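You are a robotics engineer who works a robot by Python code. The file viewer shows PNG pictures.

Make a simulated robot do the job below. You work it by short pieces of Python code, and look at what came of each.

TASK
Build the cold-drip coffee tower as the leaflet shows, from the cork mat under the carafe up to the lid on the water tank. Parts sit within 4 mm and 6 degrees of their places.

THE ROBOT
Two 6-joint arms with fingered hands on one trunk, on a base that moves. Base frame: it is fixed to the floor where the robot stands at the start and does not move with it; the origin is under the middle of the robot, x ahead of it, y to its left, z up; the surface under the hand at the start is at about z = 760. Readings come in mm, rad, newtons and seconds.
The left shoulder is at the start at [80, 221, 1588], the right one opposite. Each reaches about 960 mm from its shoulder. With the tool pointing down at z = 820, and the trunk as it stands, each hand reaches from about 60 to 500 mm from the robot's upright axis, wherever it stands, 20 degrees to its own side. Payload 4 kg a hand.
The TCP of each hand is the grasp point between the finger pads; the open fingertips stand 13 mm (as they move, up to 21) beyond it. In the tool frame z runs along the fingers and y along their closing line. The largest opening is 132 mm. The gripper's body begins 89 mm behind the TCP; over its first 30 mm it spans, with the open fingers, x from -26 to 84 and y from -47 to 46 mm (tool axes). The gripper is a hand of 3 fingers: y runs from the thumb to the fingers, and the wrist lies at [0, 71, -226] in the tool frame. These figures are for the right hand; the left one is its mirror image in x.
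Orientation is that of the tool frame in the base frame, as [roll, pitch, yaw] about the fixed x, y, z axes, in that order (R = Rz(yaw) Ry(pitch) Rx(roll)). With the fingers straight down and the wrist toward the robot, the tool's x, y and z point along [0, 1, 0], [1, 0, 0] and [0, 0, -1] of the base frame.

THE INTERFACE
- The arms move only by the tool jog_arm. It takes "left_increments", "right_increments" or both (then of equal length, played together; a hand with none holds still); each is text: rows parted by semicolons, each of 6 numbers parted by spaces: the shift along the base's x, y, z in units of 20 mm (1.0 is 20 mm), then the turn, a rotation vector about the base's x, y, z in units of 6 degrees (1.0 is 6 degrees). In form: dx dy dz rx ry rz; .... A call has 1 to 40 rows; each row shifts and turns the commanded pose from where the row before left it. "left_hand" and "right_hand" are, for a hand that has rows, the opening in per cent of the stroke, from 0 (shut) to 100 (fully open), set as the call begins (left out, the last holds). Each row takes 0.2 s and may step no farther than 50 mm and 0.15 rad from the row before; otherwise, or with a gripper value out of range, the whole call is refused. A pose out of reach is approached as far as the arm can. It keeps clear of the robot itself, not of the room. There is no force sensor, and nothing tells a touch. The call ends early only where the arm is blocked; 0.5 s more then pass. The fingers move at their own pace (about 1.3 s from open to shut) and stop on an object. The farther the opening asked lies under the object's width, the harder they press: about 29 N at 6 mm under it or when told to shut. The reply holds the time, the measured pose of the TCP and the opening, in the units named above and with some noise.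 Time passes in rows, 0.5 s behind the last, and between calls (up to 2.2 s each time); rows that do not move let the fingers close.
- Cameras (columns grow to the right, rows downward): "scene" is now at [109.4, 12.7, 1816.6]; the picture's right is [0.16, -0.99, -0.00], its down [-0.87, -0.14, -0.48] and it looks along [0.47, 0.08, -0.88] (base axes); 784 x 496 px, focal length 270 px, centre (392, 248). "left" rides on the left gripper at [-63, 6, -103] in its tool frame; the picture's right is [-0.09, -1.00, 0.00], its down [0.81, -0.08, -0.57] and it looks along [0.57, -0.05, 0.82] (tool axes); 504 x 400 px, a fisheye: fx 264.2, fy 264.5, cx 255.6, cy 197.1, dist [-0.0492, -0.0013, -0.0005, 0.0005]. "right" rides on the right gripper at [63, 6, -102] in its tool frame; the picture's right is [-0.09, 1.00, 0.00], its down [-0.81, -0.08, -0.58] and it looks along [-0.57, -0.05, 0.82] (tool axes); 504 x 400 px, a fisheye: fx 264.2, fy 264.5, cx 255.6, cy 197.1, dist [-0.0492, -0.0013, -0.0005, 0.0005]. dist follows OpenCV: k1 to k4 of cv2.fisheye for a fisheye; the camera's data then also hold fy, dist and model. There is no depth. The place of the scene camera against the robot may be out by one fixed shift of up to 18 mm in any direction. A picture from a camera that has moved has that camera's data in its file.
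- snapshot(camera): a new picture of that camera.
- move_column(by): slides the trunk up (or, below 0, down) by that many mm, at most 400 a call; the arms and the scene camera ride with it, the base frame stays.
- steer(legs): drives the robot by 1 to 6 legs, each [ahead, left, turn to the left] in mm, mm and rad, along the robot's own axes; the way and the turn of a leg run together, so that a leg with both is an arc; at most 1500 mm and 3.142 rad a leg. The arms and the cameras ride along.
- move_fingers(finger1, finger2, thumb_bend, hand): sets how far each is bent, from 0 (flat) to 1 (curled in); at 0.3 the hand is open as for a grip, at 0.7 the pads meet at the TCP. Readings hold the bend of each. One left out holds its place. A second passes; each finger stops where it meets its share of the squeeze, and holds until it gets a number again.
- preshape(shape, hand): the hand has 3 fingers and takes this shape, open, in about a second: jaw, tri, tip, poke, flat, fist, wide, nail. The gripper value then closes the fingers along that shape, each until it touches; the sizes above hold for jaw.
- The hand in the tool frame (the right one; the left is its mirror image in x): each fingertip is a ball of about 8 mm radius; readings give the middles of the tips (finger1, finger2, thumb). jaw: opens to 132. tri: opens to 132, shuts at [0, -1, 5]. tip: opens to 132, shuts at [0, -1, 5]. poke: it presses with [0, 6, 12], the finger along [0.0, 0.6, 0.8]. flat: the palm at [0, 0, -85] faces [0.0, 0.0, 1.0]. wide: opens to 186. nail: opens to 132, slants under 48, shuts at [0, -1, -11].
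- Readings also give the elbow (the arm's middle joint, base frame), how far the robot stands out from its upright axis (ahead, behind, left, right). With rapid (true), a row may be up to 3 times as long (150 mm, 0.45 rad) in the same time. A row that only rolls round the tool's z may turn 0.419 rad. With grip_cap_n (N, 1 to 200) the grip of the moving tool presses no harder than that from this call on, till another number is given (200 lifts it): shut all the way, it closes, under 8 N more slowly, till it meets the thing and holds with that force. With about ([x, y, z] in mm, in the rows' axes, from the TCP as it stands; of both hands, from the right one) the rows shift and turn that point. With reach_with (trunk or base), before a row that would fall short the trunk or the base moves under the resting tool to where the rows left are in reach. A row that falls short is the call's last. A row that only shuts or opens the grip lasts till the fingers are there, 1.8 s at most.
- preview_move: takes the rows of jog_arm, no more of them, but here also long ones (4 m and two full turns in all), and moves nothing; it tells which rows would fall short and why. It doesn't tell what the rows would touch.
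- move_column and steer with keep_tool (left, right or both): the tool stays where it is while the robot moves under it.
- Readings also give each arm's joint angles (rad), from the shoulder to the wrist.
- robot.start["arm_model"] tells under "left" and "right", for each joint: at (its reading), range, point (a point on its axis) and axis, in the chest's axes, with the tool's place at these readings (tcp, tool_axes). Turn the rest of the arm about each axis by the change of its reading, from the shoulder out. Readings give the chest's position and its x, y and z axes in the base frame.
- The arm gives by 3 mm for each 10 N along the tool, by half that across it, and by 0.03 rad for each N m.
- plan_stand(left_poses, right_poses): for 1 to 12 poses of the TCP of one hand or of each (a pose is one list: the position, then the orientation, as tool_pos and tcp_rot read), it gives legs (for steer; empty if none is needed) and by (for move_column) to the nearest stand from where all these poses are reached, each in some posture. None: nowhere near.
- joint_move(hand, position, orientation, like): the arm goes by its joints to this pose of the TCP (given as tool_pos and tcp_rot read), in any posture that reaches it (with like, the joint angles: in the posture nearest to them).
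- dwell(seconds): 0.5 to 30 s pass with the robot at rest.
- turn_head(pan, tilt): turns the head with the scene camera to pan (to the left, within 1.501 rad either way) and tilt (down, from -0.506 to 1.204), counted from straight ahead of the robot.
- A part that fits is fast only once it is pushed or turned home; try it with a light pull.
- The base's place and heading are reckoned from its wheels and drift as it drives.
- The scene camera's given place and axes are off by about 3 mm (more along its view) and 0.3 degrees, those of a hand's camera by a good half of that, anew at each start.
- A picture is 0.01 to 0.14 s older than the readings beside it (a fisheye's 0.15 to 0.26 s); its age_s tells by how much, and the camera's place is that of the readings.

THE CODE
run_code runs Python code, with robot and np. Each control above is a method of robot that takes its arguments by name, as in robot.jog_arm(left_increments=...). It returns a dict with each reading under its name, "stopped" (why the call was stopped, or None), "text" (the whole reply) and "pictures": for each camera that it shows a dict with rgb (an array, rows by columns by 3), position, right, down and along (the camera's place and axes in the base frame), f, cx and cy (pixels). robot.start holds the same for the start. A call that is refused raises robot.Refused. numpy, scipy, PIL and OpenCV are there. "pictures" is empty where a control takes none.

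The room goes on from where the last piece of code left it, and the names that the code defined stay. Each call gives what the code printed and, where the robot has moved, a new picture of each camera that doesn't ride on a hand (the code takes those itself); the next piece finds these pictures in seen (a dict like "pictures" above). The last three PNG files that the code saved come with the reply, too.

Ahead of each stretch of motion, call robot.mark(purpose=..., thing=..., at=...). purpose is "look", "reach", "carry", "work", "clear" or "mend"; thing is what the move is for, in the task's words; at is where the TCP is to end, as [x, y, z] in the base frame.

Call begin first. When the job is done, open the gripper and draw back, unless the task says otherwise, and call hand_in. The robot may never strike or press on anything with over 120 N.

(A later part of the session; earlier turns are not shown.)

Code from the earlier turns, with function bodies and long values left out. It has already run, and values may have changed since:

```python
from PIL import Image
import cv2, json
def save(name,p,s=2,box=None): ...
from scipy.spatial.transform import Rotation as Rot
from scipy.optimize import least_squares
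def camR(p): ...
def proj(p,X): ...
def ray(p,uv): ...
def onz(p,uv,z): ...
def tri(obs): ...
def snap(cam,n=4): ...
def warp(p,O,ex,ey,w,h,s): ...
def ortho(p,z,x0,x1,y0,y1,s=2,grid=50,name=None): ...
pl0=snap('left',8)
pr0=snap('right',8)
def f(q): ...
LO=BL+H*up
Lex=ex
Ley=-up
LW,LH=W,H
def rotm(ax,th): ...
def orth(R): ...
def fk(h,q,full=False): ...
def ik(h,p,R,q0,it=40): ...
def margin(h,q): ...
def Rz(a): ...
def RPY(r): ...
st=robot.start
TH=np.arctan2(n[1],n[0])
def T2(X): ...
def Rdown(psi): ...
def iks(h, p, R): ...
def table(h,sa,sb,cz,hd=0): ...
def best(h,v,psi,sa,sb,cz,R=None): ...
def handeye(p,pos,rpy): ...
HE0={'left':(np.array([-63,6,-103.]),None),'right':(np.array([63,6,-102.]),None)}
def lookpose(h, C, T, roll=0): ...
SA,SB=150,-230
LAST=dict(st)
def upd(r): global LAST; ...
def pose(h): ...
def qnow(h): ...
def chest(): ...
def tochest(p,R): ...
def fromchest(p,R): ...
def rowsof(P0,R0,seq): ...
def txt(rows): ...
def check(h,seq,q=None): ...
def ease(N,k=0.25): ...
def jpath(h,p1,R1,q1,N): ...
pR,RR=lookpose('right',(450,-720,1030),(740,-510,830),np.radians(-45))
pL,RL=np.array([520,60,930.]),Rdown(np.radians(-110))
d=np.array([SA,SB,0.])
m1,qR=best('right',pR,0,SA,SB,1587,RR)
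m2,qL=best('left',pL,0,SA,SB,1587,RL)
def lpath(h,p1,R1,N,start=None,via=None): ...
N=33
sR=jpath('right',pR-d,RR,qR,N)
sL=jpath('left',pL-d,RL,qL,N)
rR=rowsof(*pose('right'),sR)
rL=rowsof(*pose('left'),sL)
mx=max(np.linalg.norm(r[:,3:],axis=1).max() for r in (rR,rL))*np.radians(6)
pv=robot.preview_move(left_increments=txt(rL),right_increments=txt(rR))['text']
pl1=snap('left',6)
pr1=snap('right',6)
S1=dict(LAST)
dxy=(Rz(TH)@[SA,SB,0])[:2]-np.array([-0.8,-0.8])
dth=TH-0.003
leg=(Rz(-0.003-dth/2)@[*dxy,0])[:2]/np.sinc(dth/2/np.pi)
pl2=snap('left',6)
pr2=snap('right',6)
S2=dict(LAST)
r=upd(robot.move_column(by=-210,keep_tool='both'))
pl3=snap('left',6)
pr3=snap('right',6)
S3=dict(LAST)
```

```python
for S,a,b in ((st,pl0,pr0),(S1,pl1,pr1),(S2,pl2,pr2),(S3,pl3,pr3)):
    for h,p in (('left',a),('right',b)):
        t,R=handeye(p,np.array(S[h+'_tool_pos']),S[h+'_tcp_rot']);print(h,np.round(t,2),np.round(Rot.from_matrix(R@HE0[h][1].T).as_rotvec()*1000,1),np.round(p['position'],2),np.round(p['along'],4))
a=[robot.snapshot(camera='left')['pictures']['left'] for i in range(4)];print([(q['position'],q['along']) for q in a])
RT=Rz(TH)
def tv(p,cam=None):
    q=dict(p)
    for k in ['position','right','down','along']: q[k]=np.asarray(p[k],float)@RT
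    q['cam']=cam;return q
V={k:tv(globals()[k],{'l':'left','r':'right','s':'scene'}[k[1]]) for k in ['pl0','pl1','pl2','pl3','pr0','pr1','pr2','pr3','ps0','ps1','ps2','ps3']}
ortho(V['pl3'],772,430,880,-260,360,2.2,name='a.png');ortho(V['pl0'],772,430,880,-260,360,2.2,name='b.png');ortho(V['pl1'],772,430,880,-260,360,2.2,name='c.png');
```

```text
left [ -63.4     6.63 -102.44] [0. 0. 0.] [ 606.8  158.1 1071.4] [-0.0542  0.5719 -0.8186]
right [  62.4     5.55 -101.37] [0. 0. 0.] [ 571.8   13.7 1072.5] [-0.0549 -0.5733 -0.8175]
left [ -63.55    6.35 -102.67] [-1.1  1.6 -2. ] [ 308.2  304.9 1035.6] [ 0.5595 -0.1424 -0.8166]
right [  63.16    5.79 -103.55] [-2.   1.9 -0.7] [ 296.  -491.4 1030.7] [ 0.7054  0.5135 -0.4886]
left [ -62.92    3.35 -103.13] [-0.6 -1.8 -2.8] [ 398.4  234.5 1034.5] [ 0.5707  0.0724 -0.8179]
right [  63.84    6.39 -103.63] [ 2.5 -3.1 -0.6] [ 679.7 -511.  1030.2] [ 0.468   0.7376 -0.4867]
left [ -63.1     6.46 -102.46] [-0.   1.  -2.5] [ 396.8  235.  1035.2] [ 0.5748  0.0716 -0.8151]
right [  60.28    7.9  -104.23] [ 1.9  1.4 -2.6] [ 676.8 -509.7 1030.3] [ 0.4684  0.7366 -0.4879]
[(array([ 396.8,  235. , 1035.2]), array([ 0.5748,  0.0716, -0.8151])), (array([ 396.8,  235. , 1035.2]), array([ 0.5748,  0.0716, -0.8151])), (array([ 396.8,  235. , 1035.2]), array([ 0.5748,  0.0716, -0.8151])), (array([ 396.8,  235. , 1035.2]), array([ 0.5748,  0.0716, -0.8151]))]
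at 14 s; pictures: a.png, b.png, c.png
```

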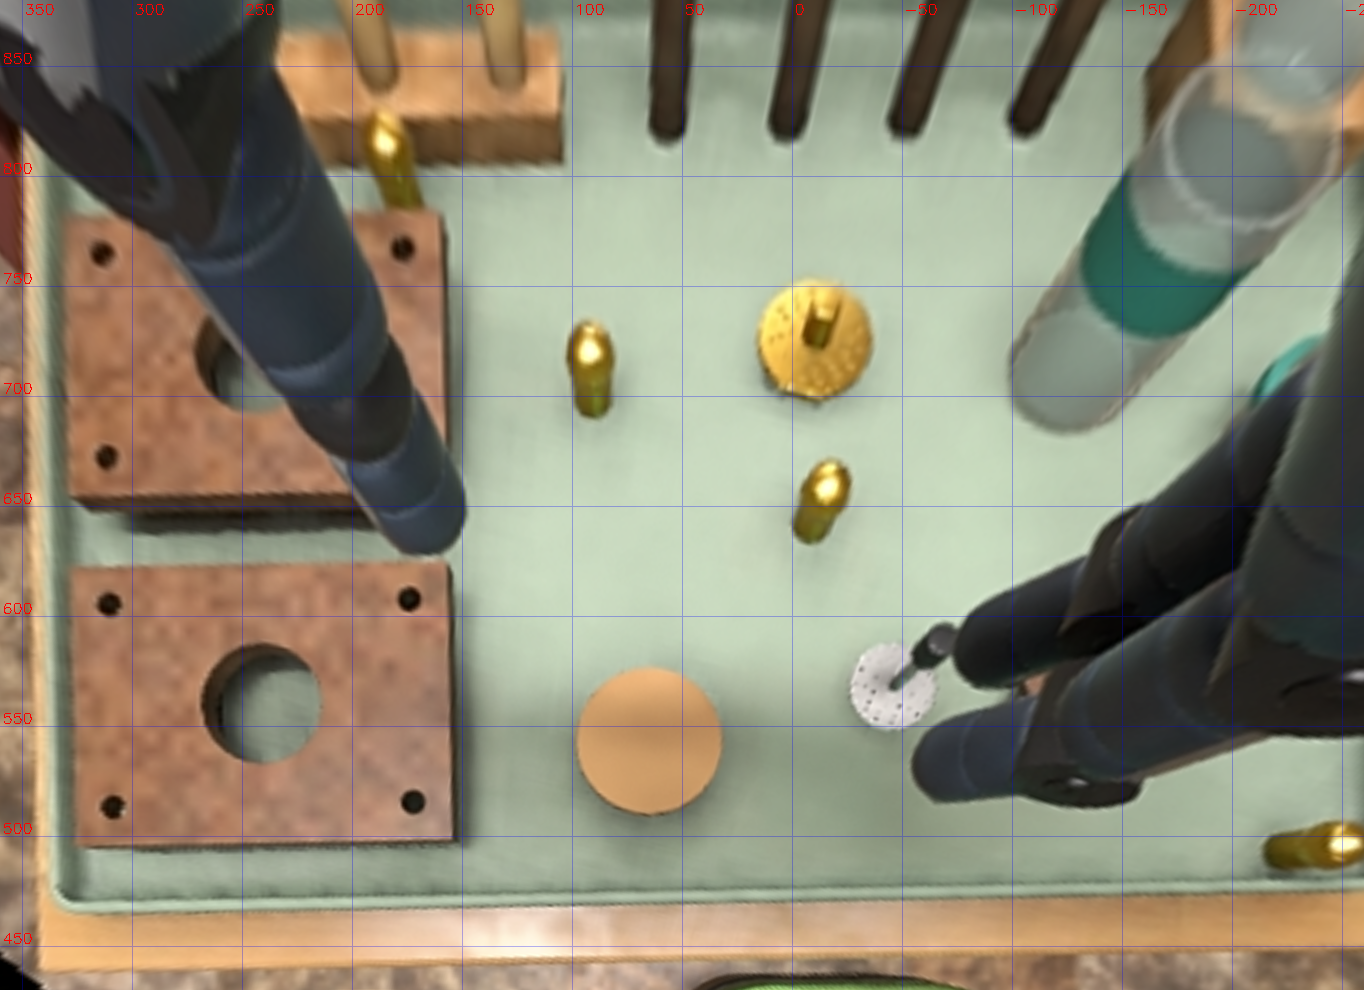

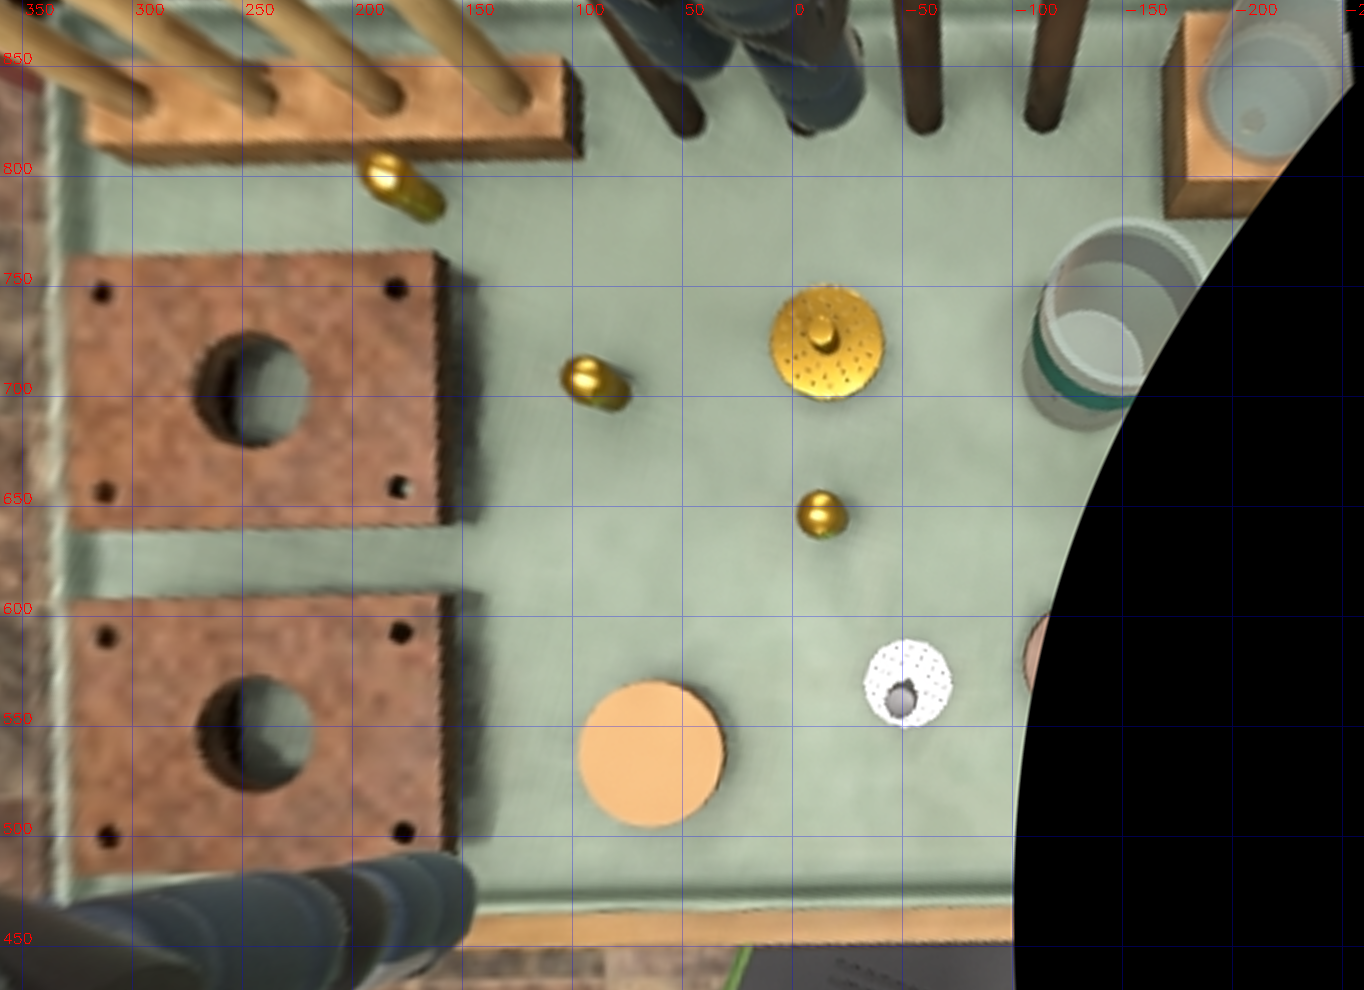

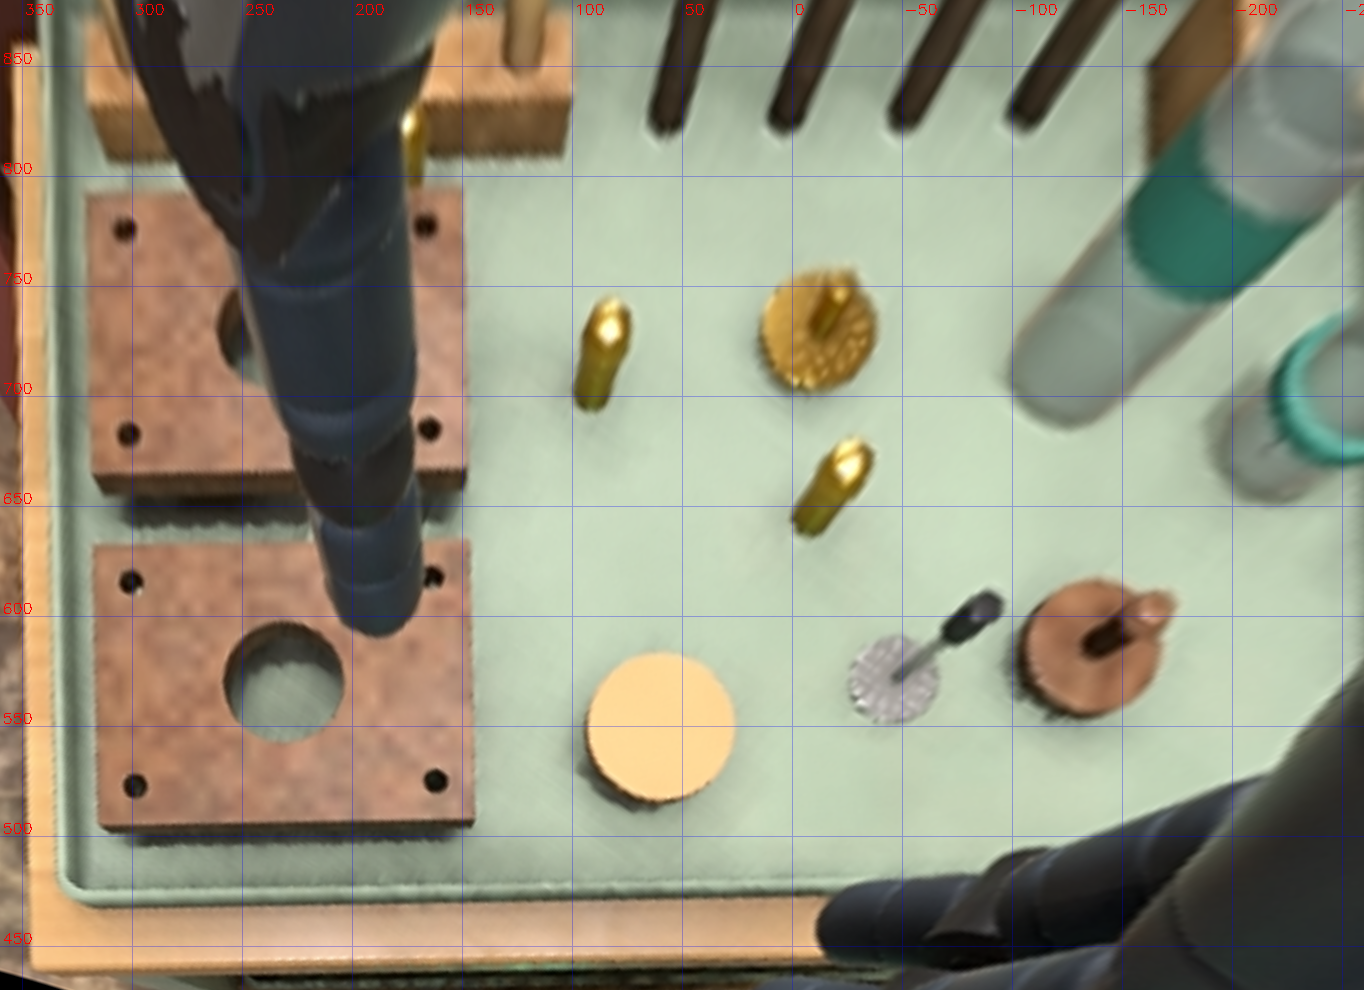

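```python
from scipy.ndimage import map_coordinates, gaussian_filter1d, spline_filter
def samp(p,uv):
    if '_sp' not in p or p.get('_id')!=id(p['rgb']):
        p['_sp']=[spline_filter(p['rgb'][...,c].astype(float),3,mode='nearest') for c in range(3)];p['_id']=id(p['rgb'])
    return np.stack([map_coordinates(s,[uv[...,1],uv[...,0]],order=3,prefilter=False,mode='nearest') for s in p['_sp']],-1)
def edges(p,uv,nrm,w=3,pol=0,wt=None):
    t=np.arange(-w-1,w+1.001,0.2);pr=samp(p,uv[:,None,:]+t[None,:,None]*nrm[:,None,:])
    g=gaussian_filter1d(pr,2.5,axis=1,order=1)/0.2
    if wt is not None: s=np.maximum(g@np.asarray(wt,float),0)
    elif pol: s=np.maximum(pol*g.mean(-1),0)
    else: s=np.linalg.norm(g,axis=-1)/1.7
    s2=s.copy();s2[:,:5]=0;s2[:,-5:]=0
    i=np.clip(s2.argmax(1),1,len(t)-2);k=np.arange(len(i));a,b,c=s[k,i-1],s[k,i],s[k,i+1]
    den=a-2*b+c;dd=np.where(den<-1e-9,0.5*(a-c)/np.where(den<-1e-9,den,-1),0)
    ok=(b>=a)&(b>=c)
    return uv+(t[i]+np.clip(dd,-1,1)*0.2)[:,None]*nrm,b*ok
def circ(c,r,ang,ax=None):
    e1,e2=np.array([1.,0,0]),np.array([0,1.,0])
    if ax is not None:
        ax=np.asarray(ax,float)/np.linalg.norm(ax);e1=e1-ax*(e1@ax);e1/=np.linalg.norm(e1);e2=np.cross(ax,e1)
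    return np.asarray(c,float)+r*(np.cos(ang)[:,None]*e1+np.sin(ang)[:,None]*e2)
def cnorm(p,c,r,ang,ax=None):
    uv=proj(p,circ(c,r,ang,ax));t=proj(p,circ(c,r,ang+1e-3,ax))-uv;nn=np.stack([t[:,1],-t[:,0]],1);nn/=np.linalg.norm(nn,axis=1,keepdims=True)
    sg=np.sign(((proj(p,circ(c,r+0.1,ang,ax))-uv)*nn).sum(1));return uv,nn*sg[:,None]
def fitcirc(p,c,r,pol=0,w=3,arc=(0,360),fixr=False,n=48,wt=None,thr=2):
    c=np.array(c,float);ang=np.radians(np.linspace(*arc,n,endpoint=False)) if np.ndim(arc)==1 else np.concatenate([np.radians(np.linspace(*a,n//len(arc))) for a in arc])
    for ww in (w,max(1.5,w/2),1.2):
        uv,nn=cnorm(p,c,r,ang);e,s=edges(p,uv,nn,ww,pol,wt);m=s>max(thr,0.25*np.median(s))
        if m.sum()<6: return c,r,9,0
        def f(x):
            return ((proj(p,circ([x[0],x[1],c[2]],r if fixr else x[2],ang[m]))-e[m])*nn[m]).sum(1)
        o=least_squares(f,[c[0],c[1],r],loss='cauchy',f_scale=0.3);c[:2]=o.x[:2];r=r if fixr else o.x[2]
    return c,r,np.median(np.abs(o.fun)),m.mean()
def hole(p,c,r=5,w=4):
    # dark blob search, then circle fit
    c=np.array(c,float);im=warp(p,c+[12,12,0],[0,-1,0],[-1,0,0],24,24,2).astype(float).mean(-1)
    k=cv2.GaussianBlur(im,(0,0),4.5);i,j=np.unravel_index(k[6:-6,6:-6].argmin(),(36,36));c=c+[12-(i+6)/2,12-(j+6)/2,0]
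    return fitcirc(p,c,r,pol=1,w=2,n=24)
obs={}
def addc(name,vk,res,show=True):
    c,r,e,fr=res;obs[(name,vk)]=(proj(V[vk],c),c.copy(),r)
    if show: print(name,vk,np.round(c,1),'r %.2f e %.2f f %.2f'%(r,e,fr))
def o2(u,v,z=772): return np.array([880-v/2.2,360-u/2.2,z])
G={'pl3':{'A1':(413,801),'A2':(112,806),'A3':(108,603),'A4':(409,598),'B2':(106,456),'B3':(102,253),'B4':(402,247)},
'pl0':{'A1':(403,832),'A2':(108,836),'A3':(106,637),'A4':(400,632),'B1':(398,487),'B2':(105,491),'B3':(101,292),'B4':(396,288)},
'pl1':{'A1':(435,781),'A2':(135,785),'A3':(131,581),'B1':(429,429),'B2':(128,433),'B3':(125,229),'B4':(425,225)}}
G['pl2']=G['pl3']
for vk,g in G.items():
    for nme,uv in g.items(): addc(nme,vk,hole(V[vk],o2(*uv)))
for vk,ck,fl,gd,ah in (('pl3',(650,740),(893,686),(815,339),(262,703)),('pl2',(650,740),(893,686),(815,339),(262,703)),('pl0',(651,753),(908,683),(827,342),(255,733)),('pl1',(661,727),(894,679),(818,330),(284,682))):
    addc('cork',vk,fitcirc(V[vk],o2(*ck),33,w=4,wt=(-1,0,1)));addc('filt',vk,fitcirc(V[vk],o2(*fl),20,w=4,wt=(-1,2,-1)));addc('gold',vk,fitcirc(V[vk],o2(*gd),26,w=4,wt=(-1,0,1)));addc('Ac',vk,fitcirc(V[vk],o2(*ah),27,w=4))
ortho(V['pr3'],782,460,660,-600,-350,4,name='a.png');ortho(V['pr0'],782,460,660,-600,-350,4,name='b.png');ortho(V['pr1'],782,460,660,-600,-350,4,name='c.png');
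```

```text
A1 pl3 [515.6 172.4 772. ] r 5.47 e 0.05 f 1.00
A2 pl3 [513.3 308.8 772. ] r 5.26 e 0.10 f 1.00
A3 pl3 [605.4 310.5 772. ] r 5.22 e 0.06 f 1.00
A4 pl3 [607.8 174.1 772. ] r 5.32 e 0.09 f 1.00
B2 pl3 [672.4 311.6 772. ] r 5.10 e 0.07 f 1.00
B3 pl3 [764.8 313.7 772. ] r 5.14 e 0.07 f 1.00
B4 pl3 [766.9 177.1 772. ] r 5.27 e 0.05 f 1.00
A1 pl0 [501.5 176.6 772. ] r 4.95 e 0.08 f 1.00
A2 pl0 [499.6 310.9 772. ] r 4.95 e 0.06 f 1.00
A3 pl0 [590.4 311.8 772. ] r 4.74 e 0.12 f 1.00
A4 pl0 [592.5 178.  772. ] r 4.97 e 0.11 f 1.00
B1 pl0 [658.7 178.5 772. ] r 5.16 e 0.18 f 0.83
B2 pl0 [656.5 312.4 772. ] r 4.77 e 0.06 f 1.00
B3 pl0 [747.1 313.7 772. ] r 4.48 e 0.08 f 1.00
B4 pl0 [749.  180.1 772. ] r 5.02 e 0.11 f 1.00
A1 pl1 [525.1 162.1 772. ] r 5.44 e 0.06 f 1.00
A2 pl1 [522.9 298.7 772. ] r 5.48 e 0.05 f 1.00
A3 pl1 [615.6 300.7 772. ] r 5.22 e 0.11 f 1.00
B1 pl1 [685.1 164.8 772. ] r 5.16 e 0.09 f 1.00
B2 pl1 [682.6 301.7 772. ] r 5.30 e 0.03 f 1.00
B3 pl1 [775.6 303.3 772. ] r 5.19 e 0.07 f 1.00
B4 pl1 [777.4 166.7 772. ] r 5.23 e 0.06 f 1.00
A1 pl2 [516.7 170.6 772. ] r 5.48 e 0.04 f 1.00
A2 pl2 [514.  307.3 772. ] r 5.27 e 0.14 f 1.00
A3 pl2 [606.1 308.9 772. ] r 5.16 e 0.07 f 1.00
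A4 pl2 [608.7 172.4 772. ] r 5.30 e 0.07 f 1.00
B2 pl2 [672.9 310.  772. ] r 5.15 e 0.04 f 1.00
B3 pl2 [764.4 311.8 772. ] r 5.19 e 0.05 f 1.00
B4 pl2 [767.3 175.5 772. ] r 5.20 e 0.10 f 1.00
cork pl3 [543.4  65.2 772. ] r 33.17 e 0.06 f 1.00
filt pl3 [568.1 -45.5 772. ] r 19.56 e 0.15 f 0.94
gold pl3 [726.  -10.1 772. ] r 25.96 e 0.14 f 1.00
Ac pl3 [560.4 241.3 772. ] r 27.31 e 0.10 f 0.83
cork pl2 [544.5  63.5 772. ] r 33.14 e 0.09 f 1.00
filt pl2 [569.3 -47.  772. ] r 19.66 e 0.18 f 0.94
gold pl2 [726.2 -11.1 772. ] r 25.72 e 0.19 f 1.00
Ac pl2 [561.2 239.7 772. ] r 27.28 e 0.09 f 0.85
cork pl0 [537.7  64.2 772. ] r 33.13 e 0.12 f 1.00
filt pl0 [569.5 -52.5 772. ] r 19.56 e 0.14 f 1.00
gold pl0 [724.5 -15.8 772. ] r 25.63 e 0.11 f 1.00
Ac pl0 [546.5 244.2 772. ] r 26.78 e 0.09 f 1.00
cork pl1 [549.6  60.  772. ] r 33.69 e 0.11 f 1.00
filt pl1 [571.4 -46.3 772. ] r 19.59 e 0.15 f 0.98
gold pl1 [730.1 -11.6 772. ] r 25.80 e 0.17 f 1.00
Ac pl1 [570.1 231.1 772. ] r 27.50 e 0.09 f 0.81
at 14 s; pictures: a.png, b.png, c.png
```

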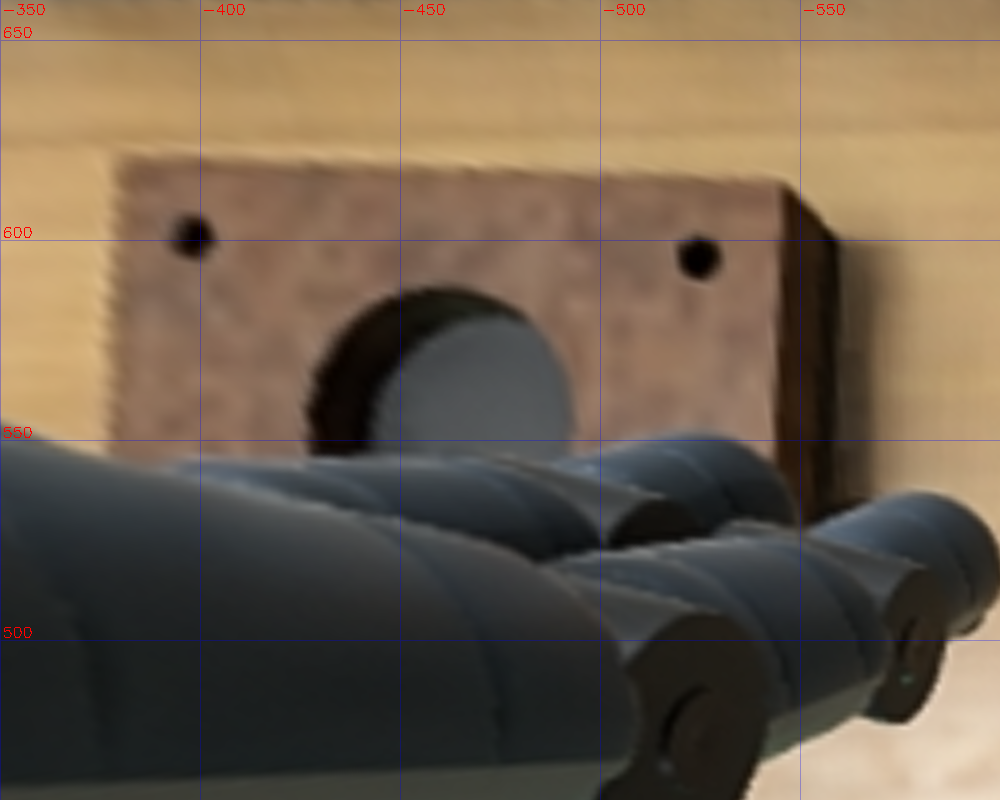

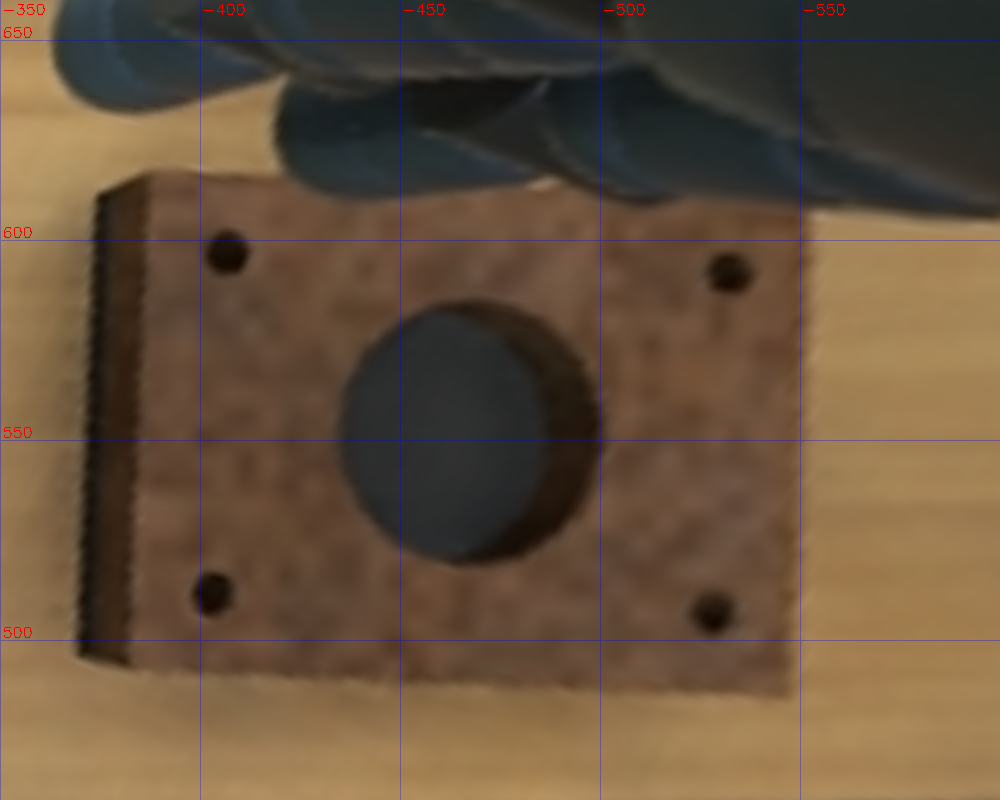

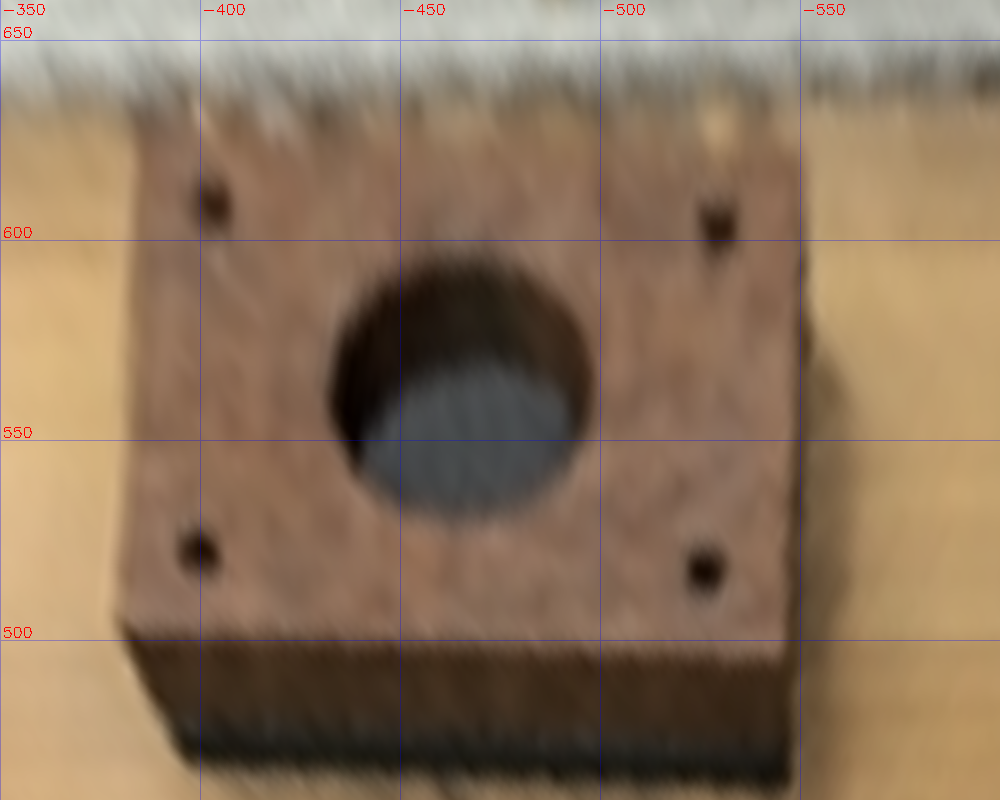

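```python
def o4(u,v,z=782): return np.array([660-v/4,-350-u/4,z])
G={'pr3':{'H4':(192,236),'H3':(698,258)},'pr0':{'H4':(227,252),'H3':(730,273),'H2':(712,611),'H1':(213,593)},'pr1':{'H4':(212,203),'H3':(717,225),'H2':(705,570),'H1':(199,550)}}
G['pr2']=G['pr3']
for vk,g in G.items():
    for nme,uv in g.items(): addc(nme,vk,hole(V[vk],o4(*uv)))
addc('Hc','pr0',fitcirc(V['pr0'],o4(471,432),33,pol=1)); addc('Hc','pr1',fitcirc(V['pr1'],o4(462,388),33,wt=(1,0,-0.5)))
for vk in ('pr2','pr3'): addc('Hc',vk,fitcirc(V[vk],o4(441,420),33,arc=(-80,90),wt=(1,0,-0.5)))
# base holes seen by the left camera from afar
for vk in ('pl3','pl2'):
    ortho(V[vk],788,460,660,-600,-350,4,name='a.png')
ortho(V['pr1'],765,440,800,-300,100,3,name='b.png')
ortho(V['ps3'],785,440,900,-600,360,1.5,name='c.png');
```

```text
H4 pr3 [ 600.6 -398.3  782. ] r 5.00 e 0.08 f 1.00
H3 pr3 [ 595.5 -524.7  782. ] r 5.25 e 0.09 f 1.00
H4 pr0 [ 596.9 -406.8  782. ] r 5.32 e 0.10 f 1.00
H3 pr0 [ 591.7 -532.3  782. ] r 5.21 e 0.10 f 1.00
H2 pr0 [ 507.2 -528.2  782. ] r 5.14 e 0.08 f 1.00
H1 pr0 [ 511.7 -403.1  782. ] r 5.12 e 0.11 f 1.00
H4 pr1 [ 608.3 -402.6  782. ] r 5.62 e 0.11 f 1.00
H3 pr1 [ 603.1 -529.4  782. ] r 5.02 e 0.14 f 1.00
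H2 pr1 [ 517.5 -526.7  782. ] r 4.78 e 0.07 f 1.00
H1 pr1 [ 521.6 -399.3  782. ] r 5.11 e 0.05 f 1.00
H4 pr2 [ 603.7 -399.9  782. ] r 4.97 e 0.05 f 1.00
H3 pr2 [ 598.6 -527.3  782. ] r 5.11 e 0.06 f 1.00
Hc pr0 [ 551.8 -467.5  782. ] r 33.12 e 0.13 f 1.00
Hc pr1 [ 562.6 -465.4  782. ] r 33.01 e 0.11 f 1.00
Hc pr2 [ 557.9 -462.5  782. ] r 33.72 e 0.08 f 1.00
Hc pr3 [ 554.9 -460.2  782. ] r 33.39 e 0.07 f 1.00
at 14 s; pictures: a.png, b.png, c.png
```

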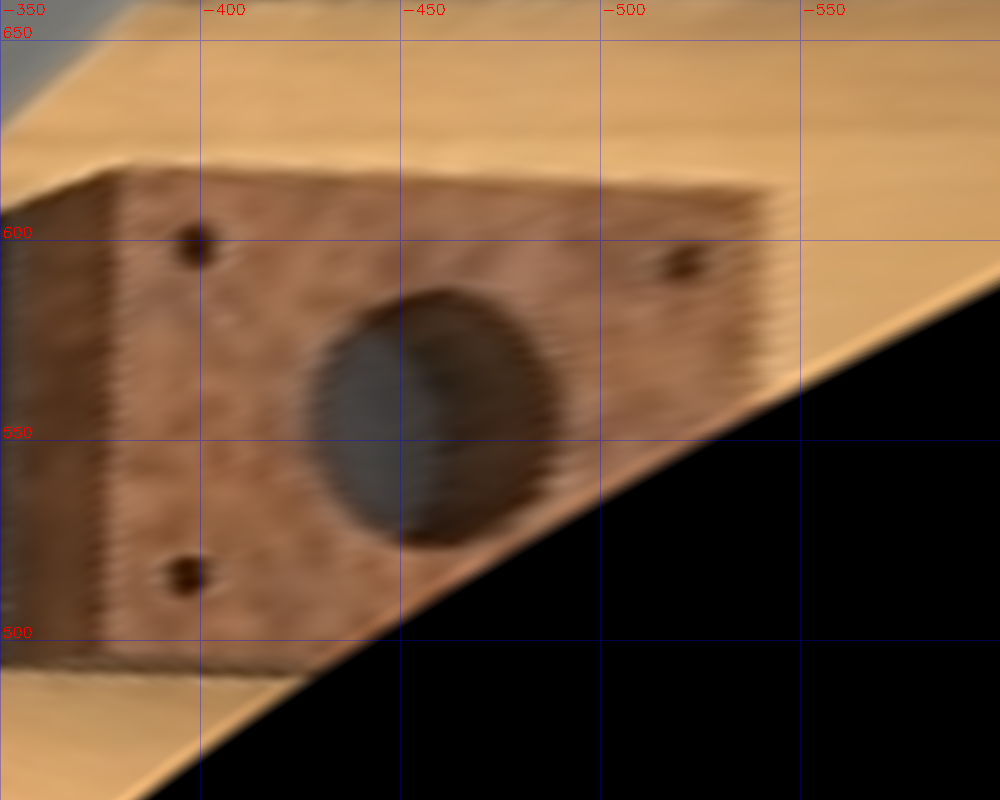

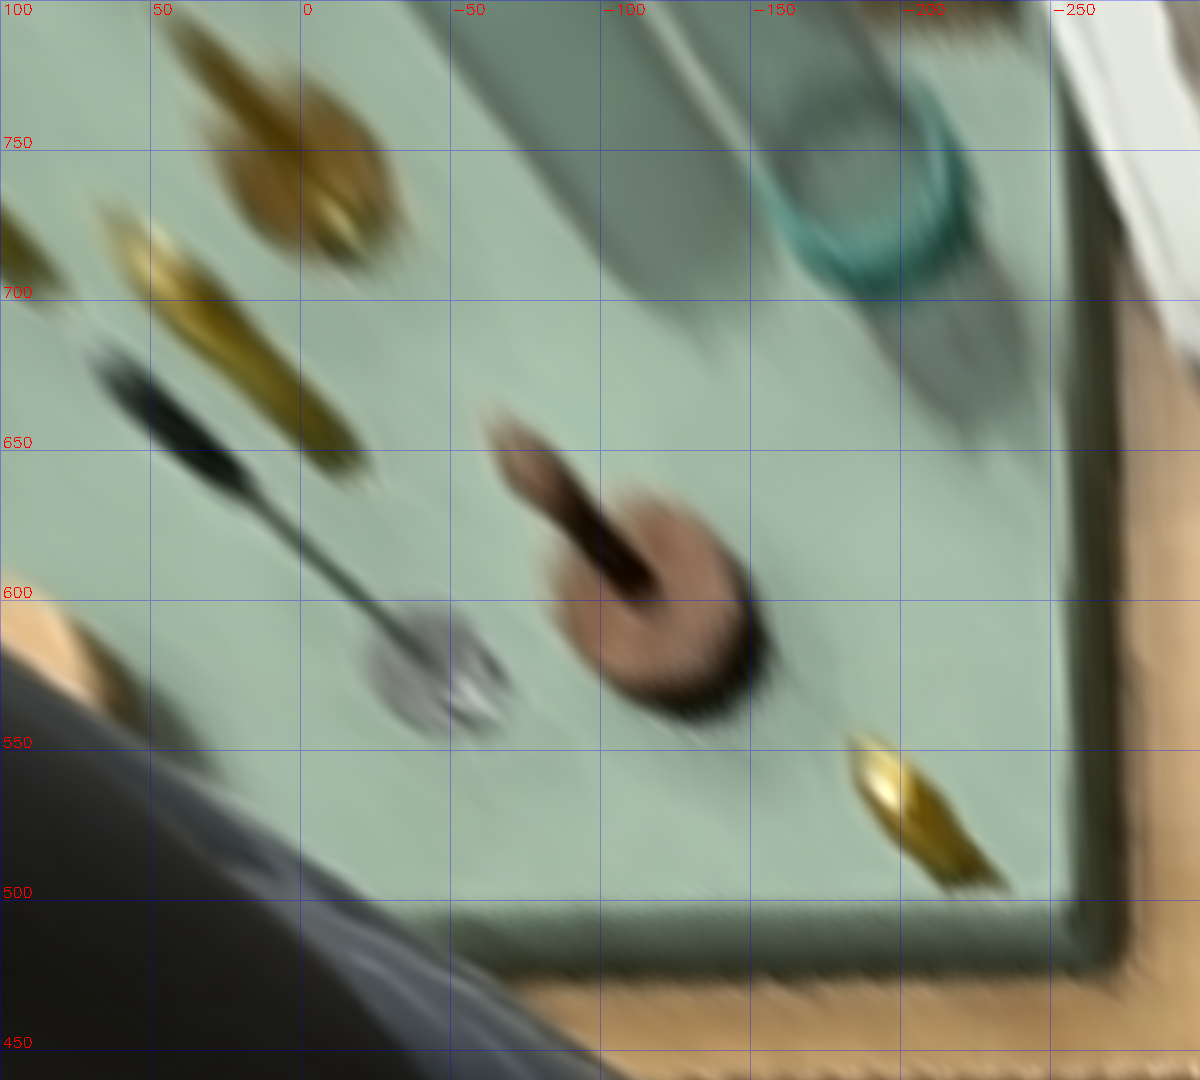

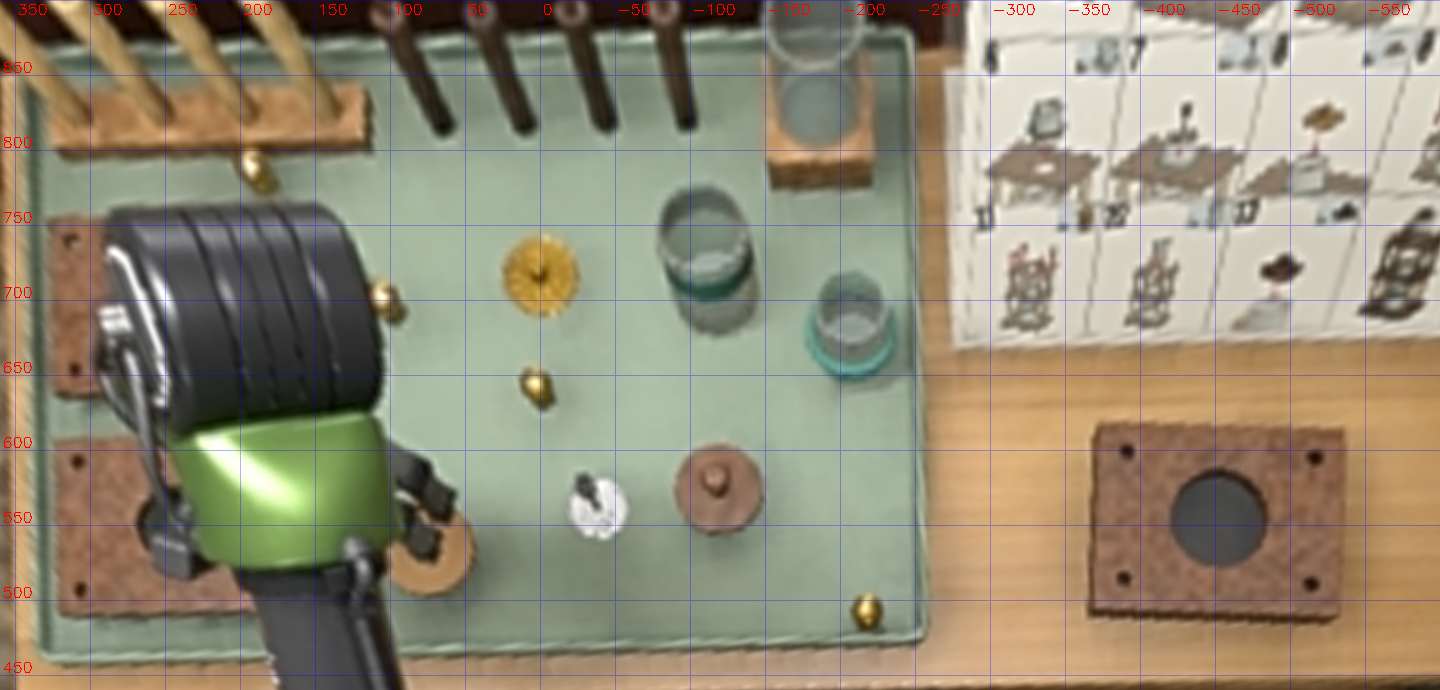

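```python
for vk in ('pl2','pl3'):
    for nme,uv in {'H4':(196,245),'H3':(684,263),'H1':(189,575)}.items(): addc(nme,vk,hole(V[vk],o4(*uv,788)))
    addc('Hc',vk,fitcirc(V[vk],o4(435,419,788),32,wt=(1,0,-0.3)))
def blob(p,c,r=5):
    # dark centroid for tiny holes
    c=np.array(c,float)
    for i in range(3):
        im=warp(p,c+[10,10,0],[0,-1,0],[-1,0,0],20.1,20.1,2).astype(float).mean(-1)[:40,:40];bg=np.percentile(im,70);wv=np.maximum(bg-im-0.2*(bg-im.min()),0)
        ii,jj=np.mgrid[:40,:40];wv*=np.hypot(ii-20,jj-20)<17;c=c+[10-(wv*ii).sum()/wv.sum()/2,10-(wv*jj).sum()/wv.sum()/2,0]
    return c,r,0,1
def os_(u,v): return np.array([900-v/1.5,360-u/1.5,785])
for nme,uv in {'H4':(1127,451),'H3':(1315,457),'H2':(1311,583),'H1':(1123,578),'A2':(80,589),'A3':(77,461),'B2':(74,370),'B3':(70,239)}.items(): addc(nme,'ps3',blob(V['ps3'],os_(*uv)))
addc('gold','ps3',fitcirc(V['ps3'],os_(541,276),26,wt=(-1,0,1)));addc('filt','ps3',fitcirc(V['ps3'],os_(598,508),20,wt=(-1,2,-1)));addc('Hc','ps3',fitcirc(V['ps3'],os_(1218,518),33,wt=(1,0,-0.5)))
STAND0={'pl0','pl1','pr0','pr1','ps0','ps1'}
def mkview(p,t,R):
    q={k:v for k,v in p.items()};q['position']=t;q['right'],q['down'],q['along']=R.T;return q
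def rv(v): return Rot.from_rotvec(v).as_matrix()
def applyc(p,he,dv,reg=None):
    R=camR(p);t=p['position']+R@he[:3];R=R@rv(he[3:]/1000)
    t=t+dv[:3];R=rv(dv[3:]/1000)@R
    if reg is not None:
        Q=Rz(reg[2]/1000);t=Q@(t-[150,-230,0])+[150+reg[0],-230+reg[1],0];R=Q@R
    return mkview(p,t,R)
def rect(x,da,db):
    a,b,z,yw=x;return {k:np.array([a,b,z])+Rz(yw/1000)@[sa*da/2,sb*db/2,0] for k,(sa,sb) in {'1':(-1,1),'2':(-1,-1),'3':(1,-1),'4':(1,1),'c':(0,0)}.items()}
def BA(obs,verbose=True):
    vks=sorted({k[1] for k in obs});free=sorted({k[0] for k in obs if not(len(k[0])==2 and k[0][0] in 'HAB')})
    init={nm:np.mean([o[1] for k,o in obs.items() if k[0]==nm],0) for nm in free}
    def unpack(x):
        i=0;L={};da,db=x[0:2];i=2
        for P in 'HAB':
            rr=rect(x[i:i+4],da,db);i+=4
            if P!='H': rr={'1':rr['2'],'2':rr['1'],'3':rr['4'],'4':rr['3'],'c':rr['c']}
            L.update({P+k:v for k,v in rr.items()})
        for nm in free: L[nm]=x[i:i+3];i+=3
        he={};
        for c in ('left','right','scene'): he[c]=x[i:i+6];i+=6
        reg=x[i:i+3];i+=3;dv={}
        for vk in vks: dv[vk]=x[i:i+6];i+=6
        return L,he,reg,dv
    x0=np.r_[85,125,555,-462,787,-40,555,240,790,15,710,243,790,15,np.concatenate([init[n] for n in free]),np.zeros(21+6*len(vks))]
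    by={vk:[k[0] for k in obs if k[1]==vk] for vk in vks};UV={vk:np.array([obs[(n,vk)][0] for n in by[vk]]) for vk in vks}
    def res(x,det=False):
        L,he,reg,dv=unpack(x);out=[];D={};W={}
        for vk in vks:
            q=applyc(V[vk],he[V[vk]['cam']],dv[vk],reg if vk in STAND0 else None);W[vk]=q
            e=proj(q,np.array([L[n] for n in by[vk]]))-UV[vk];D[vk]=e;out.append(e.ravel()/0.15)
            out.append(dv[vk]/np.array([1,1,1,1.5,1.5,1.5]))
        out+=[he['left']/[1.2,1.2,1.2,2,2,2],he['right']/[1.2,1.2,1.2,2,2,2],he['scene']/[12,12,12,4,4,4],reg/[4,4,5],[(L['Ac'][2]-L['Bc'][2])/0.1]]
        return (D,W) if det else np.concatenate(out)
    o=least_squares(res,x0,loss='soft_l1',f_scale=2);L,he,reg,dv=unpack(o.x);D,W=res(o.x,True)
    if verbose:
        print('spacing',o.x[:2],'H,A,B',np.round(o.x[2:14],1));print({k:np.round(v,1).tolist() for k,v in L.items()});print({k:np.round(v,1) for k,v in he.items()},'reg',np.round(reg,1))
        for vk in vks: print(vk,np.round(dv[vk],1),'rms %.2f max %.2f'%(np.sqrt((D[vk]**2).mean()),np.abs(D[vk]).max()))
    return L,he,reg,dv,W
L,HE,REG,DV,W=BA(obs)
```

```text
H4 pl2 [ 598.5 -399.   788. ] r 5.51 e 0.06 f 1.00
H3 pl2 [ 594.  -521.1  788. ] r 5.70 e 0.09 f 1.00
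H1 pl2 [ 516.  -396.8  788. ] r 4.92 e 0.06 f 1.00
Hc pl2 [ 555.1 -458.8  788. ] r 32.02 e 0.08 f 1.00
H4 pl3 [ 596.5 -399.2  788. ] r 5.48 e 0.10 f 1.00
H3 pl3 [ 590.9 -522.5  788. ] r 5.91 e 0.07 f 1.00
H1 pl3 [ 513.3 -396.1  788. ] r 5.03 e 0.04 f 1.00
Hc pl3 [ 552.8 -459.1  788. ] r 32.19 e 0.10 f 1.00
H4 ps3 [ 599.4 -391.1  785. ] r 5.00 e 0.00 f 1.00
H3 ps3 [ 595.1 -516.5  785. ] r 5.00 e 0.00 f 1.00
H2 ps3 [ 510.8 -513.9  785. ] r 5.00 e 0.00 f 1.00
H1 ps3 [ 514.5 -389.1  785. ] r 5.00 e 0.00 f 1.00
A2 ps3 [507.  306.5 785. ] r 5.00 e 0.00 f 1.00
A3 ps3 [592.5 308.3 785. ] r 5.00 e 0.00 f 1.00
B2 ps3 [653.8 310.3 785. ] r 5.00 e 0.00 f 1.00
B3 ps3 [740.6 314.  785. ] r 5.00 e 0.00 f 1.00
gold ps3 [ 7.165e+02 -5.000e-01  7.850e+02] r 24.52 e 0.13 f 1.00
filt ps3 [561.1 -38.4 785. ] r 20.06 e 0.14 f 1.00
Hc ps3 [ 554.6 -452.5  785. ] r 32.76 e 0.07 f 1.00
spacing [ 84.12779462 124.49271974] H,A,B [ 553.9 -465.4  786.1  -38.8  552.2  224.6  793.8   17.2  697.6  227.2
  793.8   18.9]
{'H1': [514.2, -401.6, 786.1], 'H2': [509.4, -526.0, 786.1], 'H3': [593.5, -529.3, 786.1], 'H4': [598.3, -404.9, 786.1], 'Hc': [553.9, -465.4, 786.1], 'A1': [511.2, 161.6, 793.8], 'A2': [509.1, 286.1, 793.8], 'A3': [593.2, 287.6, 793.8], 'A4': [595.3, 163.1, 793.8], 'Ac': [552.2, 224.6, 793.8], 'B1': [656.7, 164.1, 793.8], 'B2': [654.4, 288.6, 793.8], 'B3': [738.5, 290.2, 793.8], 'B4': [740.9, 165.7, 793.8], 'Bc': [697.6, 227.2, 793.8], 'cork': [540.9, 63.2, 781.0], 'filt': [569.9, -49.1, 768.8], 'gold': [725.8, -12.2, 771.9]}
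{'left': array([-0.8, -0. ,  0.7, -1. , -2.4,  0.2]), 'right': array([0.9, 0.3, 0.2, 0.1, 0.4, 1. ]), 'scene': array([10.8, -1.6,  2.2, -2.7,  3.8,  5.5])} reg [0.  0.1 2.5]
pl0 [-0.2  1.5  0.9  0.5 -0.6  0.7] rms 0.09 max 0.23
pl1 [-1.2 -0.6 -0.9 -0.1  0.9 -1.3] rms 0.07 max 0.17
pl2 [-1.2  1.1 -0.2 -0.5 -1.6 -1.5] rms 0.07 max 0.25
pl3 [ 0.7 -1.  -0.2  0.5  0.9  1.2] rms 0.09 max 0.30
pr0 [ 0.8 -0.5  0.9 -1.1  0.2  0. ] rms 0.11 max 0.21
pr1 [ 0.5 -0.2 -0.2  0.   0.1 -1.2] rms 0.15 max 0.27
pr2 [-0.8  1.3 -0.4 -0.1  0.9  0.7] rms 0.10 max 0.14
pr3 [ 1.2 -1.3  0.2 -0.4 -0.4 -0.4] rms 0.10 max 0.15
ps3 [ 0.  -0.1 -0.  -0.2  0.3 -0.8] rms 0.10 max 0.23
at 14 s; pictures: none, as the robot has not moved
```

```python
def look(p,c,size,px=500,upv=(0,0,1)):
    # upright pinhole-like view of a spot; returns image and mapping
    c=np.array(c,float);z=c-p['position'];z/=np.linalg.norm(z);x=np.cross(z,upv);x/=np.linalg.norm(x);y=np.cross(z,x)
    O=c-size/2*x-size/2*y;im=warp(p,O,x,y,size*1.0001,size*1.0001,px/size)
    def to(X):
        X=np.asarray(X,float);d=X-p['position'];t=((c-p['position'])@z)/(d@z);Y=p['position']+d*t[...,None]-O
        return np.stack([Y@x,Y@y],-1)*px/size
    def back(uv): return proj(p,O+uv[0]*size/px*x+uv[1]*size/px*y)
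    return np.ascontiguousarray(im),to,back
def sheet(ims,name,cols=3,gamma=1):
    while len(ims)%cols: ims.append(np.zeros_like(ims[0]))
    im=np.vstack([np.hstack(ims[i:i+cols]) for i in range(0,len(ims),cols)])
    if gamma!=1: im=(255*(im/255.)**gamma).astype(np.uint8)
    Image.fromarray(im).save(name)
sheet([look(W[v],[541,63,776],110,450)[0] for v in ('pl0','pl1','pl3','pr1','ps3')]+[look(W['pl1'],[640,170,785],110,450)[0]],'a.png')
sheet([look(W[v],c,s,450)[0] for v,c,s in (('pl1',[715,-128,805],150),('pl3',[715,-128,805],150),('pr3',[715,-128,805],150),('pl1',[680,-220,795],120),('pr3',[680,-220,795],120),('pr0',[680,-220,795],120))],'b.png')
sheet([look(W[v],c,s,450)[0] for v,c,s in (('pl0',[835,150,840],200),('pl3',[835,130,840],200),('pl0',[830,-80,830],170),('pl3',[830,-20,830],200),('pl1',[570,-85,785],150),('pr1',[570,-85,785],150))],'c.png')
```

```text
at 14 s; pictures: a.png, b.png, c.png
```

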